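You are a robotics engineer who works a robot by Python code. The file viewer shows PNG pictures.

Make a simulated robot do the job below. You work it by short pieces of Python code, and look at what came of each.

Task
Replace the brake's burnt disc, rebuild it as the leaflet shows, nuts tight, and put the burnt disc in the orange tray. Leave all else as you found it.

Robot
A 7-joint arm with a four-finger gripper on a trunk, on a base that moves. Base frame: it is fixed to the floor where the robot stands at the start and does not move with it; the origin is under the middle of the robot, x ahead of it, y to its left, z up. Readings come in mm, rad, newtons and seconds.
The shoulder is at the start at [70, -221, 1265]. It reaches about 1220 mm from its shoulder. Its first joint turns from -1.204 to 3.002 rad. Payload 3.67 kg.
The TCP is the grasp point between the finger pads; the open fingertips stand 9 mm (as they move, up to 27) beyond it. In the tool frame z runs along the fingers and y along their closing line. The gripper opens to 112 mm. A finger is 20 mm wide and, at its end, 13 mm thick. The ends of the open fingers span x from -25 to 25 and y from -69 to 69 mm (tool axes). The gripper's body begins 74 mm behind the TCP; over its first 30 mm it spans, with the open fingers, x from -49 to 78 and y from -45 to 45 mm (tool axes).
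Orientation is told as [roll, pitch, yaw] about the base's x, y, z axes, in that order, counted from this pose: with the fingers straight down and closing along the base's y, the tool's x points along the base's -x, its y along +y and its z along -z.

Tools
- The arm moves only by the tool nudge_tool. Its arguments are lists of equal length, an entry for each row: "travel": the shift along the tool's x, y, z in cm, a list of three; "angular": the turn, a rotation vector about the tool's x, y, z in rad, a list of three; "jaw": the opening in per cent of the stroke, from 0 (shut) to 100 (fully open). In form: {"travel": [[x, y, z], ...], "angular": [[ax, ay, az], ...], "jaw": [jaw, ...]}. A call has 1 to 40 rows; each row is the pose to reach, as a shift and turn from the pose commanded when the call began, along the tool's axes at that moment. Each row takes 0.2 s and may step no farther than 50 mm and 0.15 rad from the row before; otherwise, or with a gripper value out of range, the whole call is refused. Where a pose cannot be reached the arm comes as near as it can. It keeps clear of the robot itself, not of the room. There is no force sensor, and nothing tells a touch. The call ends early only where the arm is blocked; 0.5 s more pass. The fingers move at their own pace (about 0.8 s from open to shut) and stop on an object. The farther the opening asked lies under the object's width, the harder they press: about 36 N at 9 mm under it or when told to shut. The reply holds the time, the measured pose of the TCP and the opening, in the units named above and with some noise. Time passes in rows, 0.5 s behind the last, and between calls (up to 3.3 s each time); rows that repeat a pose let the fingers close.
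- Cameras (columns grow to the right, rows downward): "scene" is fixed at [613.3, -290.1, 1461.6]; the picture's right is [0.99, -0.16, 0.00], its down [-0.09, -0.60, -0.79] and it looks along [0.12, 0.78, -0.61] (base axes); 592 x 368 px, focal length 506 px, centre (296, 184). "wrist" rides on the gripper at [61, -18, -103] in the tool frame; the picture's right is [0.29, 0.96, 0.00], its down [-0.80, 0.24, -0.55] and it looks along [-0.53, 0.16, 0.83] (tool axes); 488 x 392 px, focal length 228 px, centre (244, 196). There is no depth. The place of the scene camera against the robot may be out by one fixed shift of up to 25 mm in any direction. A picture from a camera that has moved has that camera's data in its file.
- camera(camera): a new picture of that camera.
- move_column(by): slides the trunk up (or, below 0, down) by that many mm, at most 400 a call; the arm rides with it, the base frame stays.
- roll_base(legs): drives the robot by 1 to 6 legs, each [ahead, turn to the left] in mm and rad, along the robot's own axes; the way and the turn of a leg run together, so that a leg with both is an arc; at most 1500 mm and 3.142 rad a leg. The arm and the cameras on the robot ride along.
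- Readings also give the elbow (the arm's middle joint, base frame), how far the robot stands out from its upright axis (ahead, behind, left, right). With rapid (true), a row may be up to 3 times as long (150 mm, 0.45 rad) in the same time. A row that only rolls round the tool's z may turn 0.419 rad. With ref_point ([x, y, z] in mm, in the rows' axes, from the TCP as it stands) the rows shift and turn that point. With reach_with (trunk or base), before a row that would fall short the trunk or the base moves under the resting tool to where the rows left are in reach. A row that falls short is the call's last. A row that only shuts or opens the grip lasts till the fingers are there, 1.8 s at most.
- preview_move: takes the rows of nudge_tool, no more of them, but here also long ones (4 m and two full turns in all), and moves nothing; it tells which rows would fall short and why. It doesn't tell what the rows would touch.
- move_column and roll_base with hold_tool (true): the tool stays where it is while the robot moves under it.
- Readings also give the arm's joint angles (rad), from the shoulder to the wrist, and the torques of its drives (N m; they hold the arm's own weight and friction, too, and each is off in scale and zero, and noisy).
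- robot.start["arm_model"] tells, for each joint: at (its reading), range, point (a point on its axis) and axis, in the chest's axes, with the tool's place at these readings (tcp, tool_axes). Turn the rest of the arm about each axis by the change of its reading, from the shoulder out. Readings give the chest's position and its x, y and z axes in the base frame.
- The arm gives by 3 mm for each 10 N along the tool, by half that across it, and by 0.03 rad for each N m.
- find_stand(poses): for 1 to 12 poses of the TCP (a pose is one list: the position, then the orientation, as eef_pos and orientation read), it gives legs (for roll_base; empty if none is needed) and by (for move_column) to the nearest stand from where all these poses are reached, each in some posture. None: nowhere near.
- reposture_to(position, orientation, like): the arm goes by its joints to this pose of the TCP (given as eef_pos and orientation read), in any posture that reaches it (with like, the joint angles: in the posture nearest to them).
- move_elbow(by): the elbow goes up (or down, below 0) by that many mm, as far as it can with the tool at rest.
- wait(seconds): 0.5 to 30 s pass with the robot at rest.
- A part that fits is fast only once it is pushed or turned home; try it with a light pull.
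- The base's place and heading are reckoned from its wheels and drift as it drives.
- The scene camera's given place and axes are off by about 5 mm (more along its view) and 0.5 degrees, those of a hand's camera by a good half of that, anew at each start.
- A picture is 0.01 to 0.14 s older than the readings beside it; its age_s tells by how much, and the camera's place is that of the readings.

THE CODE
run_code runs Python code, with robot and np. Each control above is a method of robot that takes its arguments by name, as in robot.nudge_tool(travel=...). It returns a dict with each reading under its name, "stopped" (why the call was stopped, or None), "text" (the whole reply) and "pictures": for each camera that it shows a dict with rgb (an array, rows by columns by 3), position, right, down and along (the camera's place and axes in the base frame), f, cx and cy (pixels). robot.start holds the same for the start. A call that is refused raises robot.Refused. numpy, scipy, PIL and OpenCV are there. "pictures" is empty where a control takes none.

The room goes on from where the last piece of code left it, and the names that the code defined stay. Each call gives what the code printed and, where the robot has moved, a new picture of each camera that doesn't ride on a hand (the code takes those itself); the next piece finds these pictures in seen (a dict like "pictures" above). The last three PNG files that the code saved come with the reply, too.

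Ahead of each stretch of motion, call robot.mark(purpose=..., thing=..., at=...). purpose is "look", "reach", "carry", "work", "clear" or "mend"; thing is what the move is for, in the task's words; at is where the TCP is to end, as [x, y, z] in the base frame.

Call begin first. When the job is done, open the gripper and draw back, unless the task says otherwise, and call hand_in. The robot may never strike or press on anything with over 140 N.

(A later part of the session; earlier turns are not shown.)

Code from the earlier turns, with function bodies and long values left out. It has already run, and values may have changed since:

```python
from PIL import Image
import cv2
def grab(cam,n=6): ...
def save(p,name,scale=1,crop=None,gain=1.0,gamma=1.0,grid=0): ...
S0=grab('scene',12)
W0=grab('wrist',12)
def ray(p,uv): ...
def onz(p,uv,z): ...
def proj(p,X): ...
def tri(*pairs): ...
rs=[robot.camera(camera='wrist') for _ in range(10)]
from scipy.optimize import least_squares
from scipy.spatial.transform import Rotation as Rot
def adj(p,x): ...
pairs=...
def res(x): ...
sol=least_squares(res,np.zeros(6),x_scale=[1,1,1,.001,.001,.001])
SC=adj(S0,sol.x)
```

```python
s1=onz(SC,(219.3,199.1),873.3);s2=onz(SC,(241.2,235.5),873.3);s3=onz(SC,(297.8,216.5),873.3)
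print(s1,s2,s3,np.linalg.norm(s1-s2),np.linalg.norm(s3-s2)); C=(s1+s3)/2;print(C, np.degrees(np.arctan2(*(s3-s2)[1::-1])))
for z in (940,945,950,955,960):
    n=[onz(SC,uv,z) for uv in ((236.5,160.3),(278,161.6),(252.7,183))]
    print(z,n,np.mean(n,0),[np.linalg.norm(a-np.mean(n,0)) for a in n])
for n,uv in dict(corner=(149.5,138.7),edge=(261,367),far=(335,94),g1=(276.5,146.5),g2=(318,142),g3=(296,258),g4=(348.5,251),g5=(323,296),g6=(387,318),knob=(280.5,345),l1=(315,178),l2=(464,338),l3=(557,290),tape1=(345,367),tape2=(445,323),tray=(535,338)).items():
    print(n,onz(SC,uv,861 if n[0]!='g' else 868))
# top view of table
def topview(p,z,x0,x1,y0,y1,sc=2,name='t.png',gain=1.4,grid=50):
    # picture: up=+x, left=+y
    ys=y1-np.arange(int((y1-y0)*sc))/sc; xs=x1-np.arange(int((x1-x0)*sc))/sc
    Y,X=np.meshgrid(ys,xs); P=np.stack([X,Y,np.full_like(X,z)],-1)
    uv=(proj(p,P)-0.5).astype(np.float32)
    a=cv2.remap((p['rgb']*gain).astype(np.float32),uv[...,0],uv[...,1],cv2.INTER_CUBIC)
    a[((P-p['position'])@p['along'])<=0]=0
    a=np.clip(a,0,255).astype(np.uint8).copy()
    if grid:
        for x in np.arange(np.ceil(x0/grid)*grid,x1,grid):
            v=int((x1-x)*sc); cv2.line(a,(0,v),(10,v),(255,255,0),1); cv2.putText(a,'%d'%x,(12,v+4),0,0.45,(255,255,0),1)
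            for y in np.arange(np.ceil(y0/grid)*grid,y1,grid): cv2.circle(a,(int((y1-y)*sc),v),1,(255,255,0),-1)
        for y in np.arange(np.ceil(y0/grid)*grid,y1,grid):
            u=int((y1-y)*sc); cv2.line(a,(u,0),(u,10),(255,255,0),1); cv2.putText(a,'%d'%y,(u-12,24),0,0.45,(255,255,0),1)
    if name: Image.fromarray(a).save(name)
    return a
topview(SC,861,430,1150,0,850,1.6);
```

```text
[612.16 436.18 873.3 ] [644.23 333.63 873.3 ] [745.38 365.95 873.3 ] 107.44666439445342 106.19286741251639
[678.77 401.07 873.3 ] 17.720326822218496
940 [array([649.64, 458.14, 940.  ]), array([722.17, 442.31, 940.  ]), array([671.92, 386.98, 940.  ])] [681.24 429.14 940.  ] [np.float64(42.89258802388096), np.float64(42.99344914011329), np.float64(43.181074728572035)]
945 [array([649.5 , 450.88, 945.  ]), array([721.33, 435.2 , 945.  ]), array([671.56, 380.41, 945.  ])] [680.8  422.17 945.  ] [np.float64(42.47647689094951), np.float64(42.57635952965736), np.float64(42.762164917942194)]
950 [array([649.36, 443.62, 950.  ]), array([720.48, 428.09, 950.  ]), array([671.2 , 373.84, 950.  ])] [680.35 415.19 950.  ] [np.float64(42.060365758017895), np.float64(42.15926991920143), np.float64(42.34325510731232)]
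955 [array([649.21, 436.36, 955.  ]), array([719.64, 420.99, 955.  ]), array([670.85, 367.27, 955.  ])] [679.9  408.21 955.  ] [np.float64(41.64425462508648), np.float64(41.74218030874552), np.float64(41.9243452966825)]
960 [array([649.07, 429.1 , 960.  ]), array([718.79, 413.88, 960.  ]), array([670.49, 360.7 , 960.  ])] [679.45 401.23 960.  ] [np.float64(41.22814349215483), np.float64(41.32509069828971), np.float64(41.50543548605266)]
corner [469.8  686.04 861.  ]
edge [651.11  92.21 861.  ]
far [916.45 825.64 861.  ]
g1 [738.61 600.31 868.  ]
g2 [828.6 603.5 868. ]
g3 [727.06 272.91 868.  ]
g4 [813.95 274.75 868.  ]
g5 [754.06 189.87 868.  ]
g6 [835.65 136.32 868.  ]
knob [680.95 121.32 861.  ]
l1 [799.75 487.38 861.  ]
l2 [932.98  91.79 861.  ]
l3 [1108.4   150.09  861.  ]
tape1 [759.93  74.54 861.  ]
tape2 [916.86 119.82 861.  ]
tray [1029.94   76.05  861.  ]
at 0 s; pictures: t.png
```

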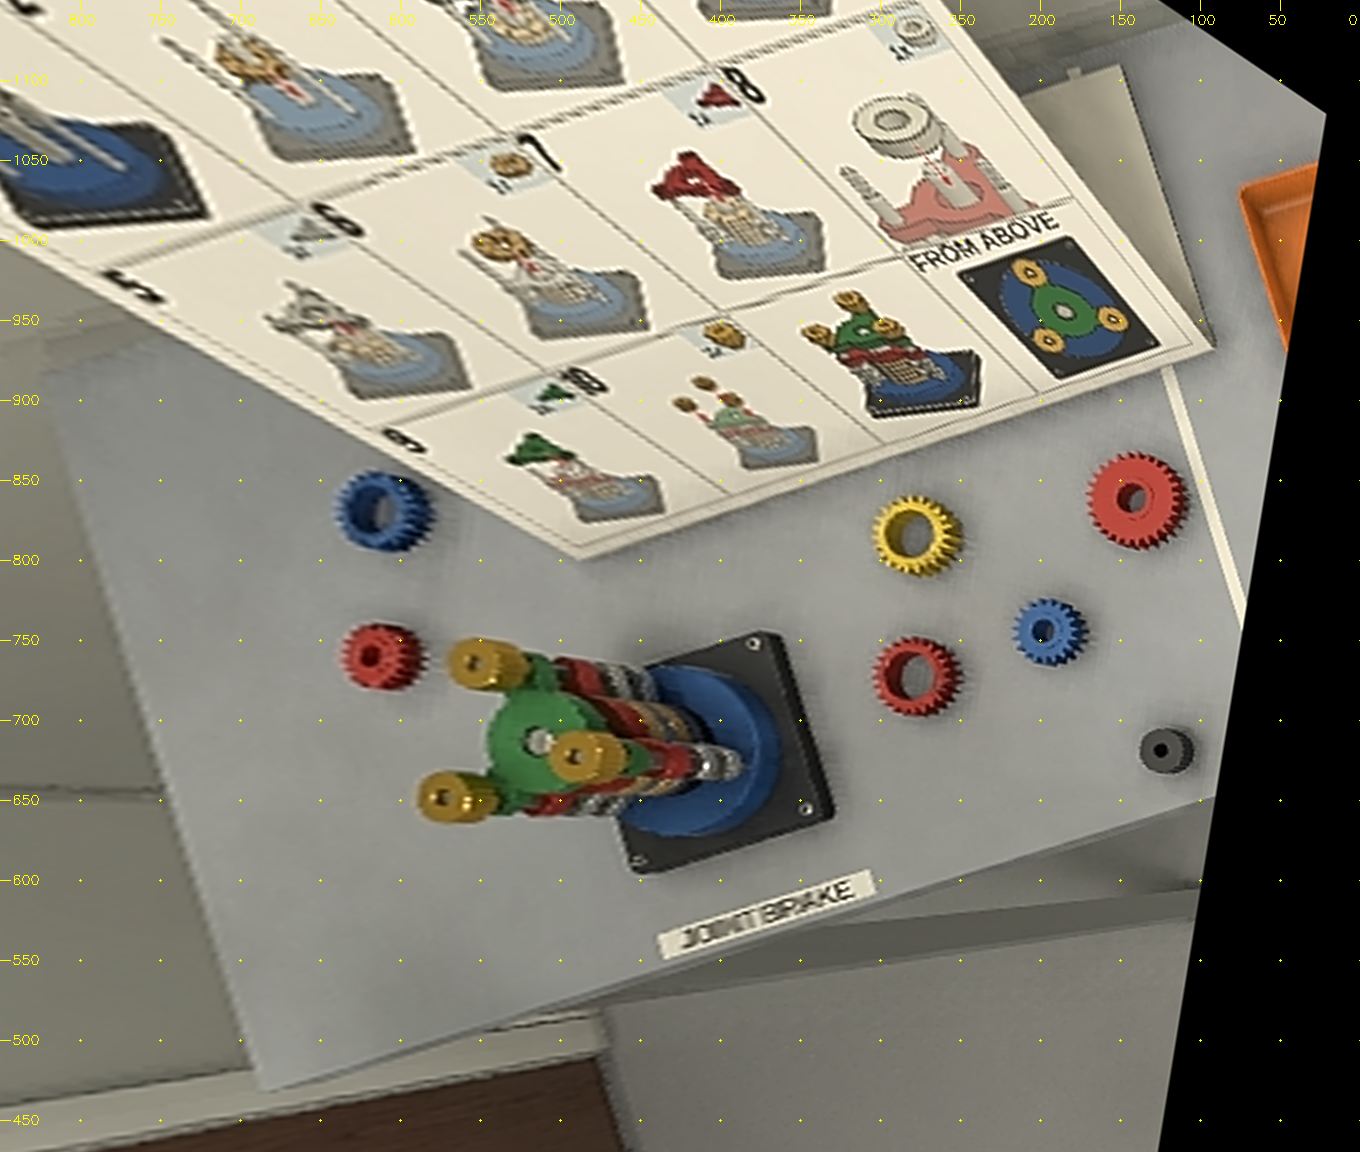

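```python
R0=np.diag([-1.,1,-1])
def Rof(o): return Rot.from_euler('xyz',o).as_matrix()@R0
def Ryaw(y): return Rof([0,0,y])
class St: pass
G=St(); G.p=np.array([433.3,452.0,1049.3]); G.yaw=0.0; G.tilt=np.zeros(2); G.jaw=100.; G.last=None; G.log=[]
def Rcmd(yaw,tilt): return Rot.from_rotvec([tilt[0],tilt[1],0]).as_matrix()@Ryaw(yaw)
def rows_for(way):
    # way: list of (pos,yaw,jaw[,tilt]) one per row
    Rc=Rcmd(G.yaw,G.tilt); T=[];A=[];J=[]
    for w in way:
        p,y,j=w[:3]; t=w[3] if len(w)>3 else G.tilt
        T.append((Rc.T@(np.asarray(p,float)-G.p)/10).tolist())
        if np.allclose(t,G.tilt): rv=np.array([0,0,-(y-G.yaw)])
        else: rv=Rot.from_matrix(Rc.T@Rcmd(y,t)).as_rotvec()
        A.append(rv.tolist()); J.append(float(np.clip(j,0,100)))
    return dict(travel=T,angular=A,jaw=J)
def seg(a,b,v=45,w=0.14,n=None,ease=False):
    pa,ya,ja=a[:3];pb,yb,jb=b[:3];pa=np.asarray(pa,float);pb=np.asarray(pb,float)
    if n is None: n=int(max(1,np.ceil(np.linalg.norm(pb-pa)/v-1e-6),np.ceil(abs(yb-ya)/w-1e-6)))
    ss=[(i+1)/n for i in range(n)]
    return [(pa+(pb-pa)*s,ya+(yb-ya)*s,ja+(jb-ja)*s) for s in ss]
def cur(): return (G.p.copy(),G.yaw,G.jaw)
def run(way,show=True,**kw):
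    r=robot.nudge_tool(**rows_for(way),**kw)
    G.p=np.asarray(way[-1][0],float).copy();G.yaw=way[-1][1];G.jaw=float(np.clip(way[-1][2],0,100))
    if len(way[-1])>3: G.tilt=np.array(way[-1][3],float)
    G.last=r; G.log.append((cur(),{k:v for k,v in r.items() if k not in('pictures','text')}))
    if show or r['stopped']: rep(r)
    if r['stopped']: print(r['text']); raise RuntimeError('stopped: %s'%r['stopped'])
    return r
def rep(r):
    o=np.array(r['orientation']); dy=(o[2]-G.yaw+np.pi)%(2*np.pi)-np.pi
    print('t%.1f'%r['clock'],'pos',r['eef_pos'],'err',np.array(r['eef_pos'])-G.p,'rp',r['orientation'][:2],'yaw %.3f dyaw %.3f'%(G.yaw,dy),'open',r['opening'],'\n    q',r['joint angles'],'tq',r['joint torques'])
def pv(way):
    r=robot.preview_move(**rows_for(way)); print(r['text']); return r
pv([((679,401,1050),-1.0,50),((670,361,975),-1.0,50),((719,414,975),-1.0,50),((649,429,975),-1.0,50),((560,520,890),0,50),((620,540,890),0,50),((540,600,890),0,50),((610,610,890),0,50),((950,-30,920),0,50)])
print(robot.find_stand(poses=[[679,401,1050,0,0,0],[610,610,890,0,0,0.3],[540,650,890,0,0,0.3],[950,-30,920,0,0,0.3],[719,414,975,0,0,0]])['text'])
```

```text
would fall short: row 5, 6, 7, 8, 9 (row 5: joint 2 at its end (1 is at the shoulder); short by 38.0 mm and 0.244 rad; another posture of the arm reaches the last pose; with reach_with the robot looks for a place from which the rows are in reach)
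legs: [[0.0, 0.983], [270.4, 0.0], [0.0, -0.983]]
by: 0.0
at 0 s; pictures: scene
```

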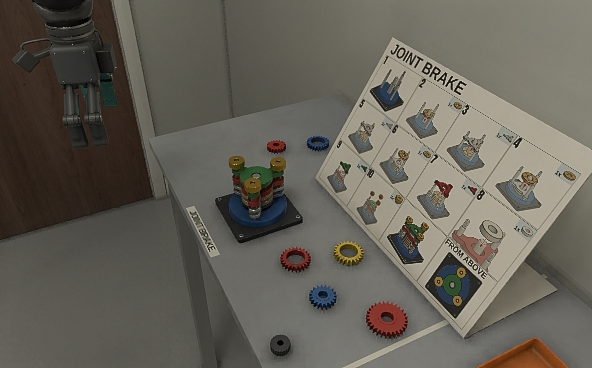

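```python
AM=robot.start['arm_model']
def fk(q,chest=np.array([0,0,1265.]),Rch=np.eye(3)):
    R=np.eye(3);t=np.zeros(3);pts=[]
    for i in range(7):
        a=np.array(AM['axis'][i]);a/=np.linalg.norm(a);p=np.array(AM['point'][i])
        pts.append(chest+Rch@(R@p+t))
        Ri=Rot.from_rotvec(a*(q[i]-AM['at'][i])).as_matrix()
        t=t+R@(p-Ri@p);R=R@Ri
    return chest+Rch@(R@np.array(AM['tcp'])+t),Rch@R@np.array(AM['tool_axes']).T,np.array(pts)
lo=np.array(AM['range'])[:,0];hi=np.array(AM['range'])[:,1]
def ik(p,yaw,th,base=(0,0),q0=None):
    Rch=Rot.from_euler('z',th).as_matrix();ch=np.array([base[0],base[1],1265.])
    q0=np.array(AM['at']) if q0 is None else q0
    def f(q):
        P,R,_=fk(q,ch,Rch)
        return np.r_[P-p,300*Rot.from_matrix(R.T@Ryaw(yaw)).as_rotvec(),(q-q0)*np.array([1,1,1,1,1,1,.01])]
    s=least_squares(f,np.clip(q0,lo+1e-3,hi-1e-3),bounds=(lo,hi));return s.x,np.linalg.norm(s.fun[:6]),fk(s.x,ch,Rch)[2][3]
for th,b in ((0.65,(0,0)),(0.7,(55,20))):
    print(th,b)
    for p in ((679,401,1050),(679,401,900),(560,520,885),(620,540,885),(540,650,885),(620,660,885),(950,-30,920),(850,-300,890)):
        print(p,*ik(np.array(p,float),0.3,th,b))
print(onz(W0,(436,180),0),onz(W0,(386,188),0),onz(W0,(283,95),0),onz(SC,(150,199),0),onz(SC,(0,240),0))
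```

```text
0.65 (0, 0)
(679, 401, 1050) [ 2.09  0.44  0.82  1.67 -1.09 -1.07  1.28] 0.002499227919757205 [ 650.53  -29.51 1484.99]
(679, 401, 900) [ 1.92  0.38  0.74  1.63 -1.2  -0.9   1.33] 0.002886693959991641 [ 667.17   16.12 1410.39]
(560, 520, 885) [ 1.86  0.14  0.83  1.54 -1.18 -0.91  1.51] 0.0020260607094101674 [ 618.97  134.43 1388.63]
(620, 540, 885) [ 1.81  0.15  0.85  1.39 -1.14 -0.97  1.37] 0.0013501288182327172 [ 625.31  134.01 1365.11]
(540, 650, 885) [ 1.74 -0.06  0.92  1.17 -1.11 -1.05  1.4 ] 0.0016426214468833811 [ 562.53  224.25 1330.03]
(620, 660, 885) [ 1.68 -0.05  0.94  0.98 -1.09 -1.12  1.23] 0.003374056579386994 [ 568.9   221.82 1299.16]
(950, -30, 920) [ 2.08  1.07  0.57  1.51 -1.26 -1.05  0.59] 0.004930630190332115 [ 658.11 -337.85 1368.93]
(850, -300, 890) [ 2.61  0.91 -0.53  1.75 -0.72 -0.53  0.02] 0.009945938561057653 [ 588.83 -361.92 1511.07]
0.7 (55, 20)
(679, 401, 1050) [ 2.16  0.5   0.78  1.85 -1.13 -1.03  1.41] 0.0033793858557068703 [ 705.5   -18.73 1505.72]
(679, 401, 900) [ 1.99  0.43  0.68  1.81 -1.27 -0.84  1.49] 0.003956977409193287 [ 722.55   38.61 1435.36]
(560, 520, 885) [ 1.91  0.17  0.8   1.7  -1.24 -0.86  1.67] 0.002955152742526564 [ 672.05  165.45 1412.25]
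(620, 540, 885) [ 1.87  0.2   0.81  1.57 -1.19 -0.9   1.52] 0.0022824021714255454 [ 682.64  158.37 1393.15]
(540, 650, 885) [ 1.8  -0.01  0.89  1.36 -1.14 -0.98  1.55] 0.0010630779748443376 [ 622.22  249.05 1359.92]
(620, 660, 885) [ 1.75  0.03  0.9   1.21 -1.11 -1.04  1.39] 0.001311090208785176 [ 637.83  237.6  1336.71]
(950, -30, 920) [ 2.39  1.06  0.15  1.71 -1.21 -0.9   0.64] 0.008215983352086434 [ 696.19 -320.4  1429.51]
(850, -300, 890) [ 2.72  0.87 -0.76  1.88 -0.61 -0.4  -0.1 ] 0.01181015920445126 [ 635.19 -322.96 1541.65]
[ 678.37 1690.87    0.  ] [ 808.72 1446.54    0.  ] [508.38 666.71   0.  ] [ 266.56 1577.26    0.  ] [-327.38 1402.13    0.  ]
at 0 s; pictures: none, as the robot has not moved
```

```python
robot.mark(purpose='reach',thing='nuts of the brake',at=[434,452,1049])
r=robot.roll_base(legs=[[0,0.65]],hold_tool=True)
print(r['text'])
W1=grab('wrist',6);S1=grab('scene',6)
print({k:v for k,v in S1.items() if k!='rgb'});print({k:v for k,v in W1.items() if k!='rgb'})
save(W1,'w.png',2,gain=1.3,grid=20);
```

```text
clock: 6.3
eef_pos: [433.5, 452.4, 1048.7]
orientation: [0.001, -0.001, 0.004]
opening: 112.0
joint angles: [2.161, 0.19, 0.925, 1.92, -1.101, -0.953, 2.033]
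joint torques: [44.62, 6.53, 11.15, -5.45, 0.01, -0.2, -0.09]
elbow: [583.9, 76.0, 1533.7]
trunk travel left (down, up): [-714.0, 126.0]
robot x, y, heading: [0.7, -1.9, 0.655]
stands out: [684.0, 280.0, 300.0, 376.0]
chest position: [-0.1, -0.3, 1265.2]
chest axes: [[0.7946, 0.6072, -0.0004], [-0.6072, 0.7946, 0.0003], [0.0005, 0.0, 1.0]]
{'position': array([ 613.3, -290.2, 1461.6]), 'right': array([ 0.99, -0.16,  0.  ]), 'down': array([-0.09, -0.6 , -0.79]), 'along': array([ 0.12,  0.78, -0.61]), 'f': 505.5, 'cx': 296.0, 'cy': 184.0, 'age_s': 0.075}
{'position': array([ 371.9,  434.8, 1152. ]), 'right': array([-0.29,  0.96,  0.  ]), 'down': array([0.8 , 0.24, 0.56]), 'along': array([ 0.53,  0.16, -0.83]), 'f': 227.5, 'cx': 244.0, 'cy': 196.0, 'age_s': 0.029}
at 6 s; pictures: scene, w.png
```

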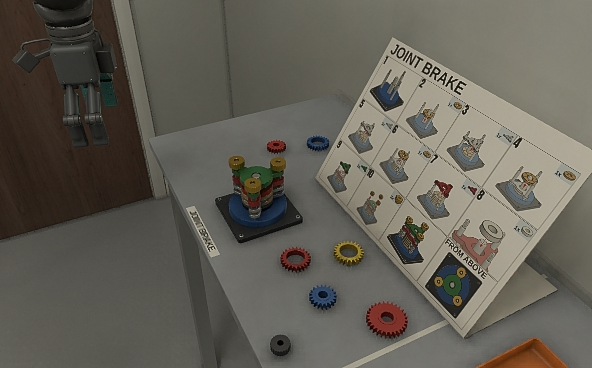

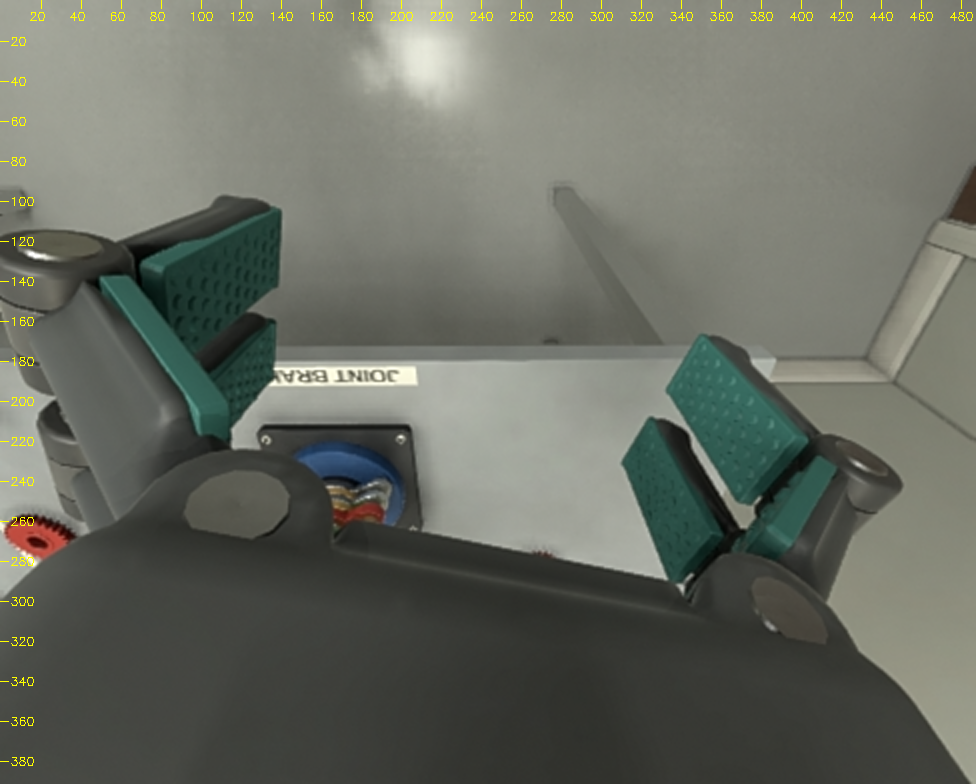

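```python
G.p=np.array([433.4,452.2,1049.0]);G.yaw=0.002
V=[]
def look(n=6,tag=''):
    w=grab('wrist',n); w['cmd']=cur(); w['tilt']=G.tilt.copy(); w['meas']=(np.array(G.last['eef_pos']),np.array(G.last['orientation']),G.last['opening']); w['q']=np.array(G.last['joint angles']); w['tag']=tag
    s=grab('scene',n); w['scene']=s['rgb']; V.append(w); return w
robot.mark(purpose='reach',thing='first nut',at=[670,361,978])
run(seg(cur(),((590,410,1045),-0.35,90)))
w=look(); save(w,'w1.png',2.5,gain=1.3,grid=20)
run(seg(cur(),((660,385,1030),-0.8,65)))
w=look(); save(w,'w2.png',2.5,gain=1.3,grid=20);
```

```text
t7.5 pos [591.3, 411.7, 1044.9] err [ 1.3  1.7 -0.1] rp [0.002, 0.007] yaw -0.350 dyaw 0.001 open 101.0 
    q [2.155, 0.358, 0.798, 1.81, -1.066, -0.979, 2.077] tq [47.06, -0.08, 12.24, -6.39, -0.19, -0.09, 0.13]
t8.8 pos [658.6, 387.3, 1031.3] err [-1.4  2.3  1.3] rp [0.003, 0.001] yaw -0.800 dyaw 0.003 open 73.1 
    q [2.166, 0.384, 0.695, 1.744, -1.023, -0.946, 2.379] tq [49.14, -2.05, 11.69, -6.71, -0.3, -0.09, 0.0]
at 9 s; pictures: scene, w1.png, w2.png
```

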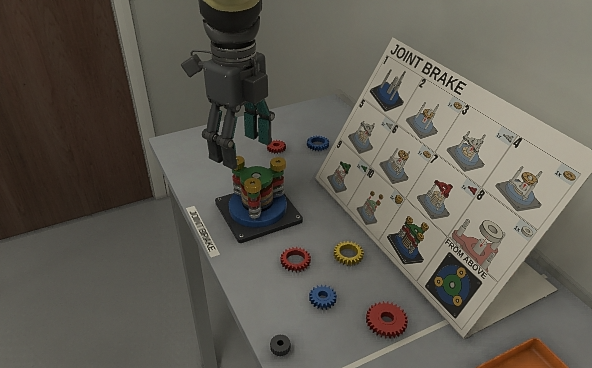

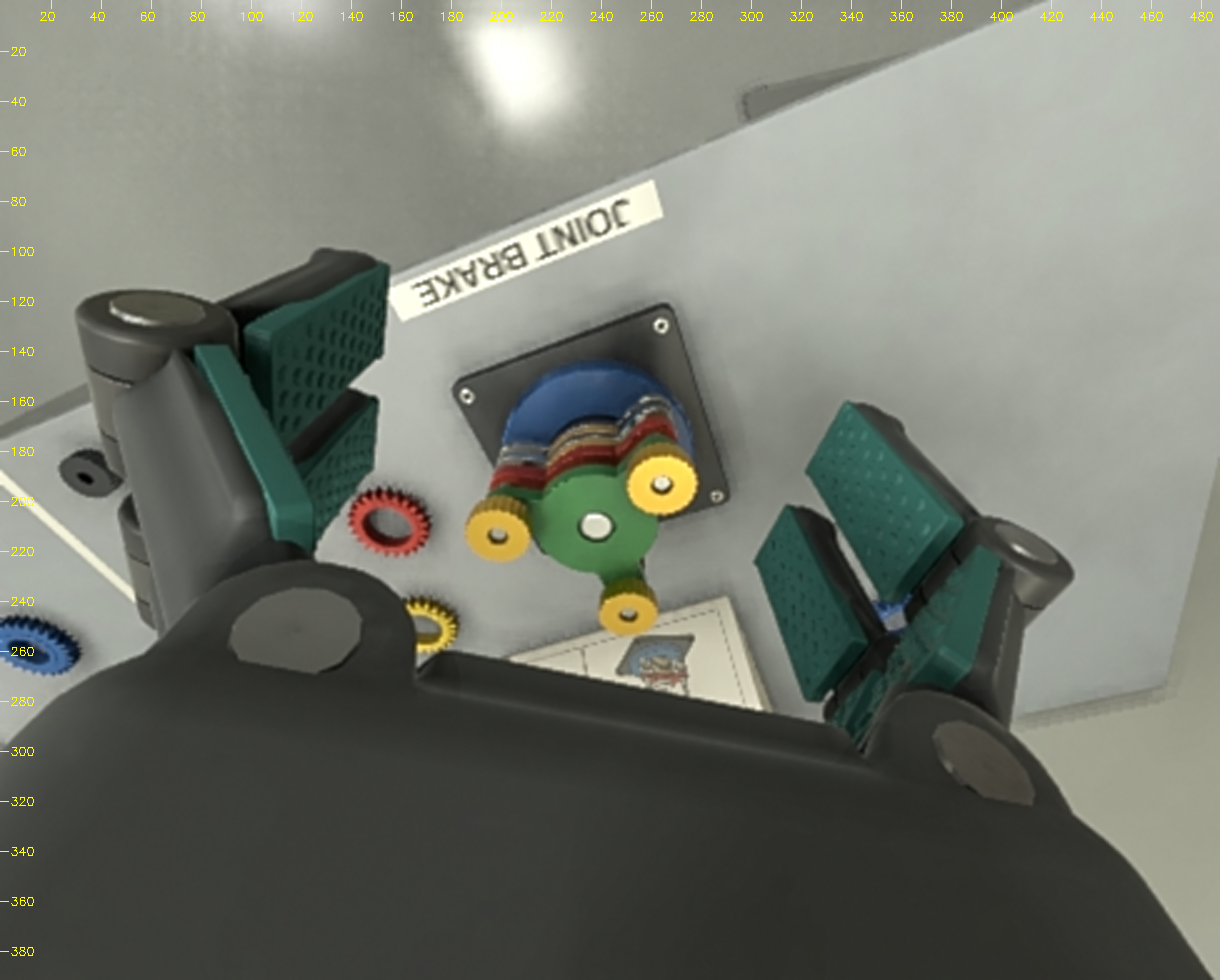

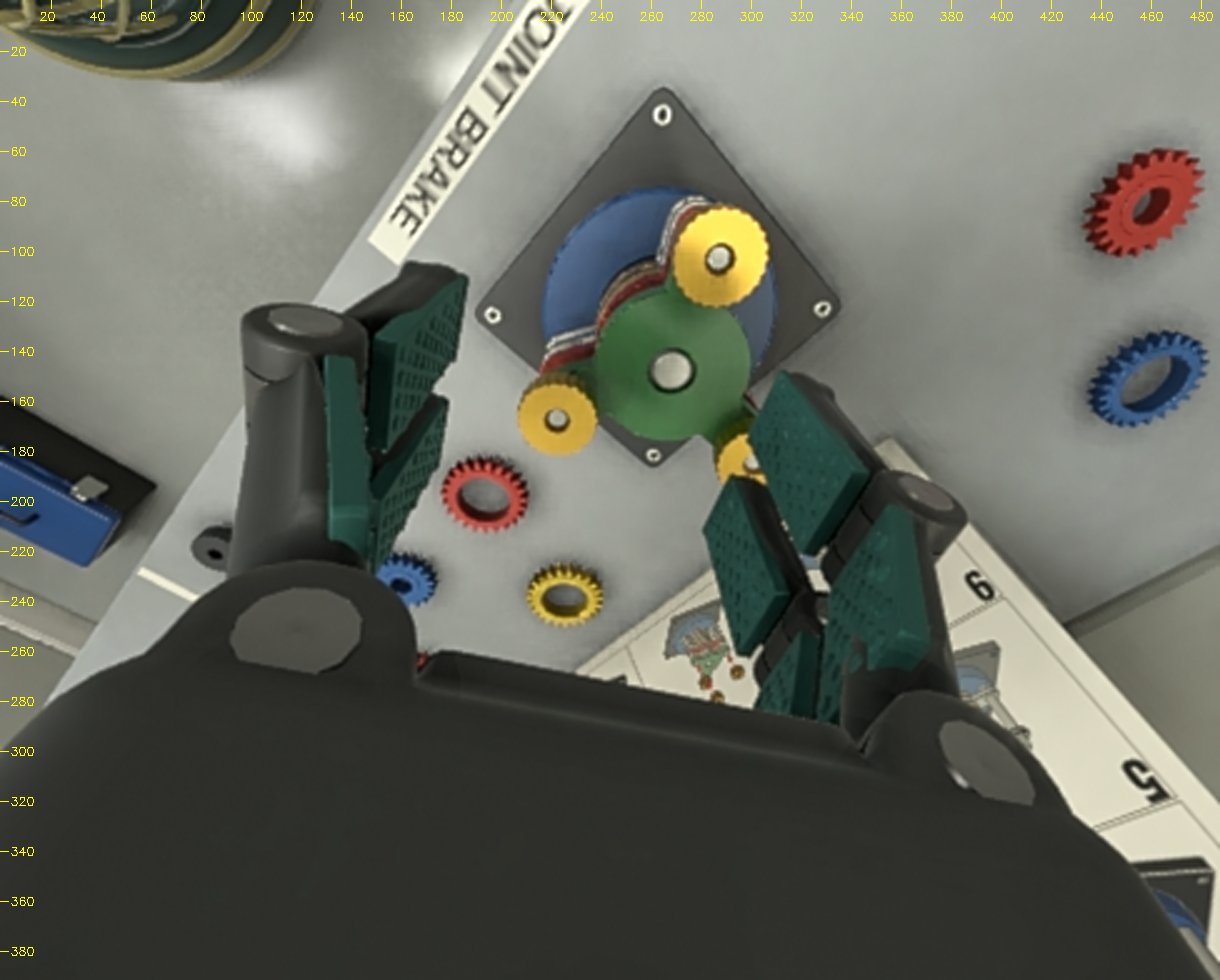

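```python
save(V[0],'w1.png',8,(170,110,310,265),gain=1.2,grid=10)
save(V[1],'w2.png',8,(180,30,345,205),gain=1.2,grid=10)
save({'rgb':V[1]['scene']},'s.png',8,(170,40,310,200),gain=1.6,grid=10)
for w in V: print(w['position'],w['cmd'],w['meas'], Rof(w['meas'][1]).T@(w['position']-w['meas'][0]))
```

```text
[ 527.9  416.1 1148.1] (array([ 590.,  410., 1045.]), -0.35, 90.0) (array([ 591.3,  411.7, 1044.9]), array([ 0.  ,  0.01, -0.35]), 101.0) [  61.8   -17.34 -102.8 ]
[ 603.   416.5 1133.8] (array([ 660.,  385., 1030.]), -0.8, 65.0) (array([ 658.6,  387.3, 1031.3]), array([ 0. ,  0. , -0.8]), 73.1) [  59.84  -19.05 -102.5 ]
at 9 s; pictures: w1.png, w2.png, s.png
```

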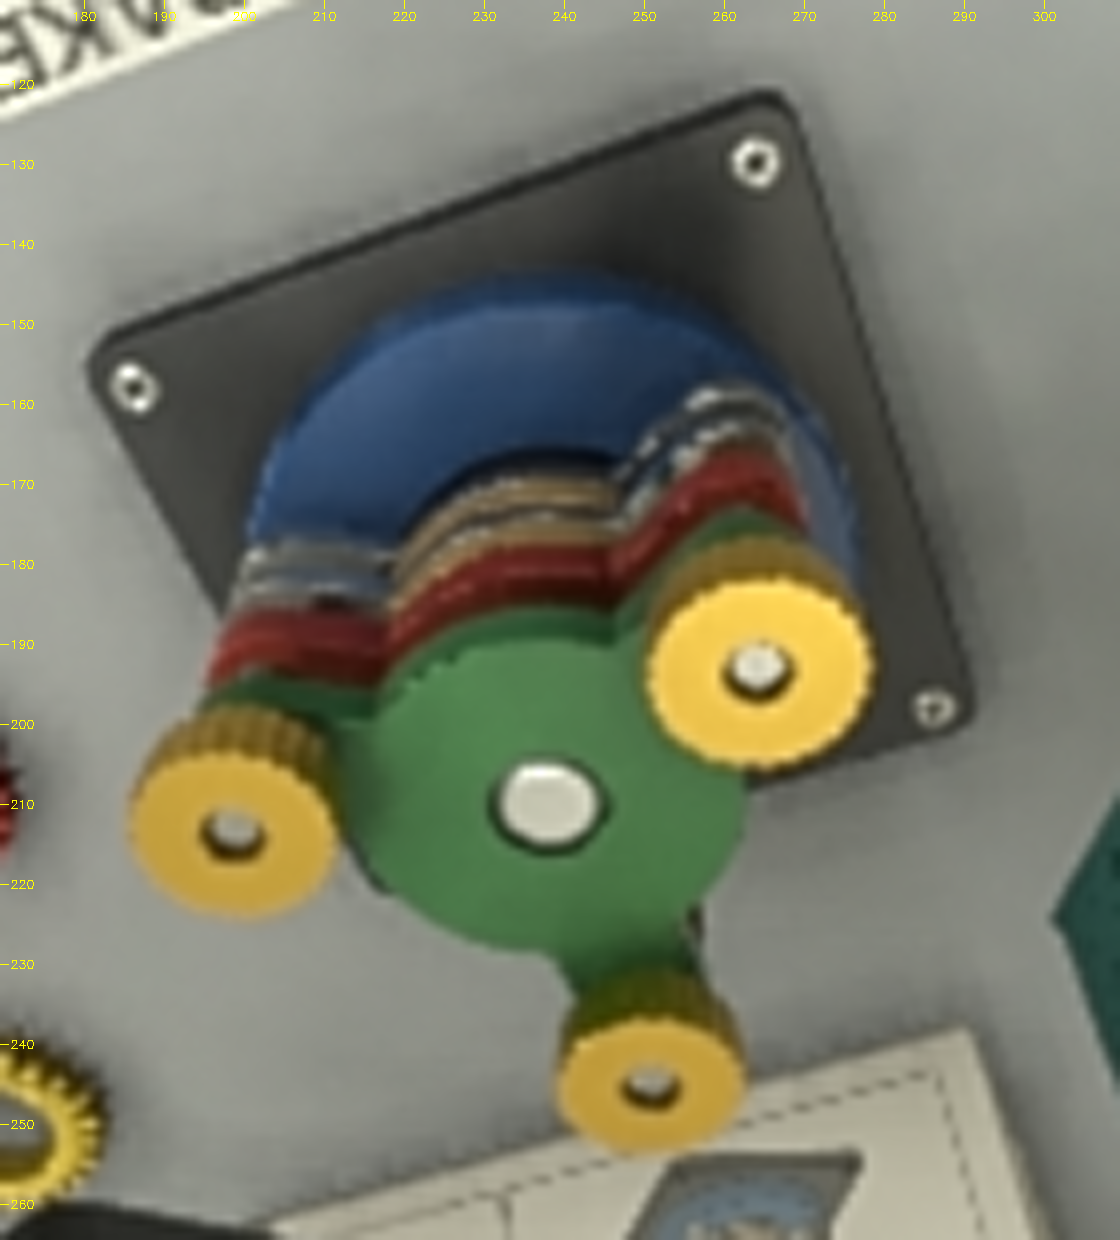

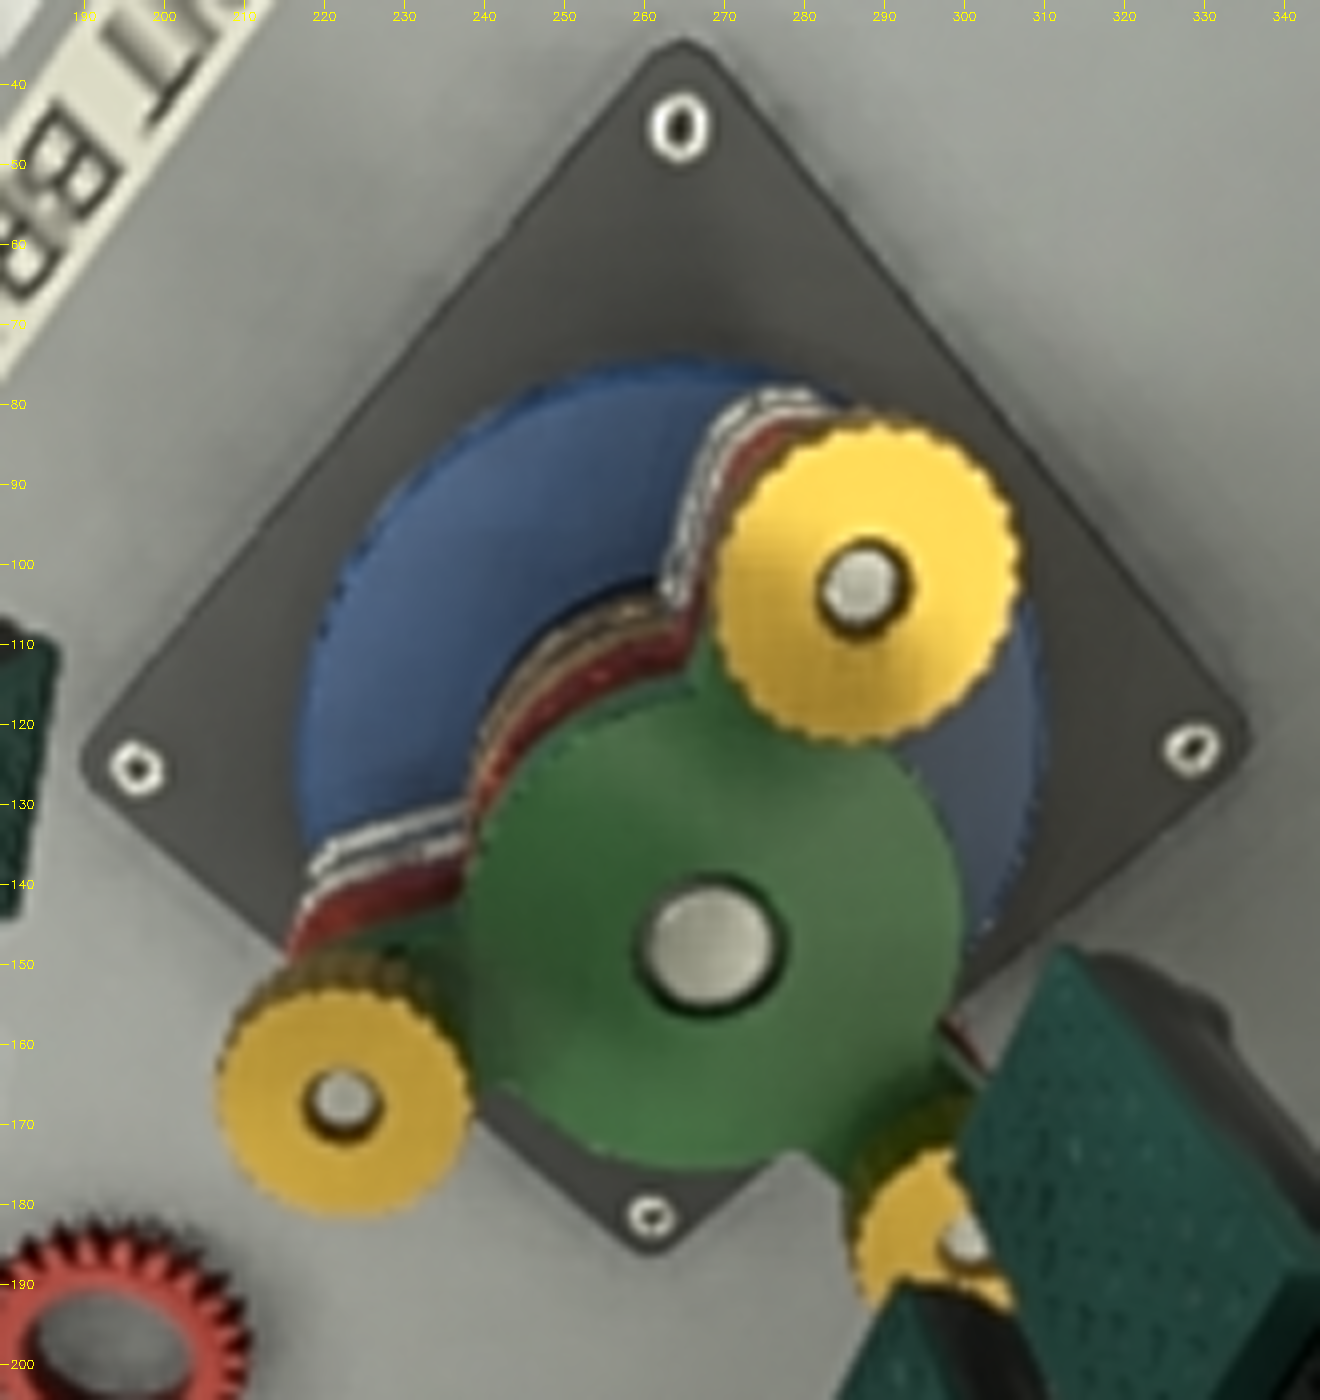

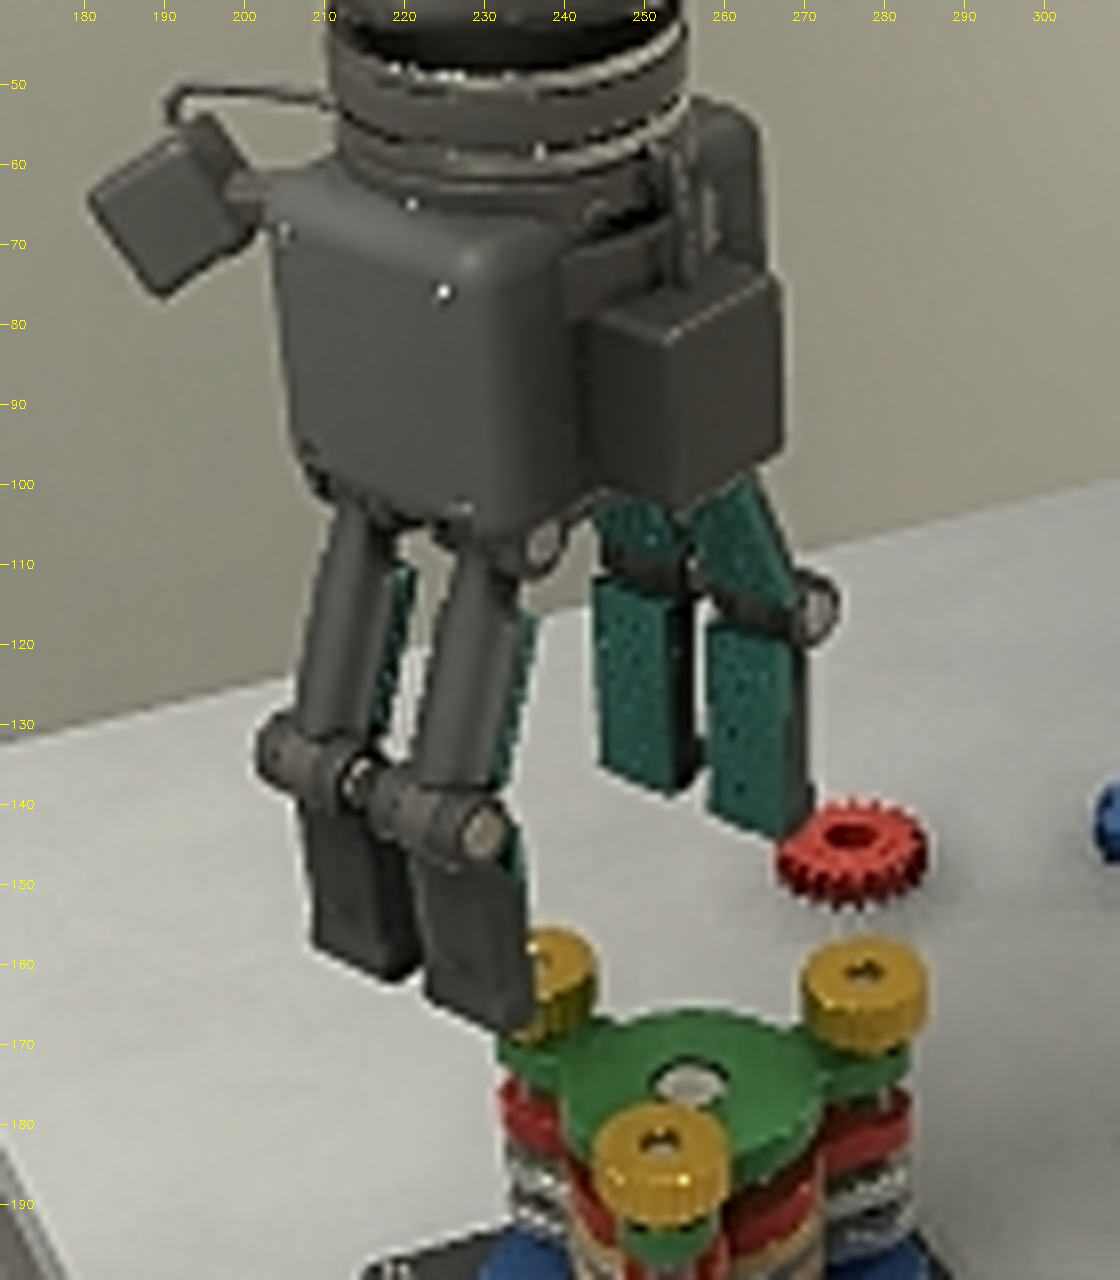

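```python
# nominal hand-eye
def he_of(w):
    R=Rof(w['meas'][1]); return R.T@(w['position']-w['meas'][0]), R.T@np.stack([w['right'],w['down'],w['along']],1)
W0['meas']=(np.array([433.8,452.1,1049.0]),np.array([0.001,0,0]),112);W1['meas']=(np.array([433.5,452.4,1048.7]),np.array([0.001,-0.001,0.004]),112)
W1['cmd']=(np.array([433.4,452.2,1049.0]),0.002,100);W1['tilt']=np.zeros(2)
hs=[he_of(w) for w in [W0,W1]+V]
for h in hs: print(h[0],Rot.from_matrix(hs[0][1].T@h[1]).as_rotvec()*1000)
HEp=np.array([61,-18,-103.]);HER=Rot.from_matrix([h[1] for h in hs]).mean().as_matrix();print(np.round(HER,4).tolist())
def tool_from_cam(w):
    Rc=np.stack([w['right'],w['down'],w['along']],1);R=Rot.from_matrix(Rc@HER.T).as_matrix();return w['position']-R@HEp,R
for w in [W1]+V:
    p,R=tool_from_cam(w);print(p-w['cmd'][0],w['meas'][0]-w['cmd'][0],Rot.from_matrix(R@Ryaw(w['cmd'][1]).T).as_rotvec()*1000,Rot.from_matrix(Rof(w['meas'][1])@Ryaw(w['cmd'][1]).T).as_rotvec()*1000)
def mkcam(p,R,he=np.zeros(6)):
    Rc=R@Rot.from_rotvec(he[3:]).as_matrix()@HER
    return dict(position=p+R@(HEp+he[:3]),right=Rc[:,0],down=Rc[:,1],along=Rc[:,2],f=227.5,cx=244.,cy=196.)
def rect(p,c,half,res=0.25,img=None):
    n=int(half/res);g=np.arange(-n,n+1)*res;X,Y=np.meshgrid(g,g,indexing='ij')
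    P=np.stack([c[0]+X,c[1]+Y,np.full_like(X,c[2])],-1);uv=(proj(p,P)-0.5).astype(np.float32)
    return cv2.remap((p['rgb'] if img is None else img).astype(np.float32),uv[...,0],uv[...,1],cv2.INTER_CUBIC),X,Y
def find_screw(p,c,search=5):
    a,X,Y=rect(p,c,search+6);g=a.mean(2)
    n=int(5.5/0.25);gg=np.arange(-n,n+1)*.25;r=np.hypot(*np.meshgrid(gg,gg))
    T=np.exp(-((r-2.4)/1.0)**2).astype(np.float32)
    m=cv2.matchTemplate(g.astype(np.float32),T,cv2.TM_CCOEFF_NORMED);i,j=np.unravel_index(m.argmax(),m.shape)
    di=dj=0
    if 0<i<m.shape[0]-1 and 0<j<m.shape[1]-1:
        di=0.5*(m[i-1,j]-m[i+1,j])/(m[i-1,j]-2*m[i,j]+m[i+1,j]);dj=0.5*(m[i,j-1]-m[i,j+1])/(m[i,j-1]-2*m[i,j]+m[i,j+1])
    P=np.array([c[0]+X[i+n,j+n]+di*.25,c[1]+Y[i+n,j+n]+dj*.25,c[2]]);return proj(p,P),m.max(),P
SCR=[s1,s2,s3,s1+s3-s2]
SC['rgb']=S0['rgb']
for w in [W1]+V+[SC]:
    print([ (np.round(a,2).tolist(),round(float(b),2),np.round(c[:2],1).tolist()) for a,b,c in [find_screw(w,c) for c in SCR]])
```

```text
[  61.3   -17.5  -101.82] [-0.  0.  0.]
[  61.57  -17.25 -103.38] [-1.08  1.46  1.73]
[  61.8   -17.34 -102.8 ] [-0.2  -0.09 -0.42]
[  59.84  -19.05 -102.5 ] [ 0.43 -0.46  0.3 ]
[[0.2876, -0.7972, -0.5307], [0.9577, 0.2396, 0.1591], [0.0003, -0.5541, 0.8325]]
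[-0.43  1.12  0.13] [ 0.1  0.2 -0.3] [ 2.94 -1.32  1.58] [ 1. -1.  2.]
[ 0.77  2.55 -0.29] [ 1.3  1.7 -0.1] [3.56 5.95 1.51] [4.28 5.89 0.99]
[-1.44  0.7   0.75] [-1.4  2.3  1.3] [ 2.57 -0.58  2.71] [ 2.81 -1.45  3.  ]
[([200.48, 219.44], 0.68, [612.6, 436.7]), ([133.08, 219.9], 0.78, [644.4, 334.8]), ([150.6, 262.65], 0.33, [739.9, 368.7]), ([206.69, 264.3], 0.73, [714.8, 467.9])]
[([264.54, 130.31], 0.93, [614.3, 437.0]), ([186.78, 158.5], 0.82, [645.4, 335.6]), ([219.43, 218.04], 0.28, [746.5, 366.5]), ([286.83, 198.55], 0.88, [716.2, 468.7])]
[([265.01, 45.94], 0.94, [613.8, 434.2]), ([197.15, 126.16], 0.93, [645.0, 332.8]), ([261.41, 182.07], 0.88, [746.6, 364.0]), ([329.1, 123.59], 0.92, [715.3, 465.5])]
[([219.62, 199.41], 0.69, [612.7, 435.2]), ([241.23, 235.64], 0.74, [644.3, 333.3]), ([297.95, 216.69], 0.75, [745.6, 365.4]), ([270.09, 181.52], 0.25, [709.8, 474.0])]
at 9 s; pictures: none, as the robot has not moved
```

```python
def pair(w,name,c1,c2,sc=7):
    a=save(w,'x.png',sc,c1,gain=1.7,grid=10);b=save(w,'x.png',sc,c2,gain=1.7,grid=10)
    Image.fromarray(np.hstack([a,b])).save(name)
pair(W0,'p0.png',(70,90,160,220),(300,160,420,290))
pair(V[0],'p1.png',(85,90,175,220),(290,155,410,285))
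pair(V[1],'p2.png',(120,90,210,220),(270,140,390,270))
import os; os.remove('x.png')
TC=mkcam(np.zeros(3),np.eye(3))
for op,z in ((112,9),(101,14),(73,22)):
    print(op,[np.round(proj(TC,[x,s*op/2,z]),1).tolist() for s in(-1,1) for x in (25,5,-5,-25)])
```

```text
112 [[144.0, 105.1], [141.9, 144.4], [141.0, 161.5], [139.4, 191.5], [355.0, 167.4], [336.5, 196.5], [328.3, 209.5], [313.7, 232.6]]
101 [[159.3, 106.3], [155.9, 143.8], [154.5, 160.3], [151.9, 189.3], [342.7, 160.8], [325.6, 189.8], [318.1, 202.7], [304.4, 225.8]]
73 [[190.9, 110.9], [185.2, 145.5], [182.7, 160.8], [178.2, 188.0], [316.3, 148.5], [301.7, 177.5], [295.2, 190.5], [283.5, 213.8]]
at 9 s; pictures: p0.png, p1.png, p2.png
```

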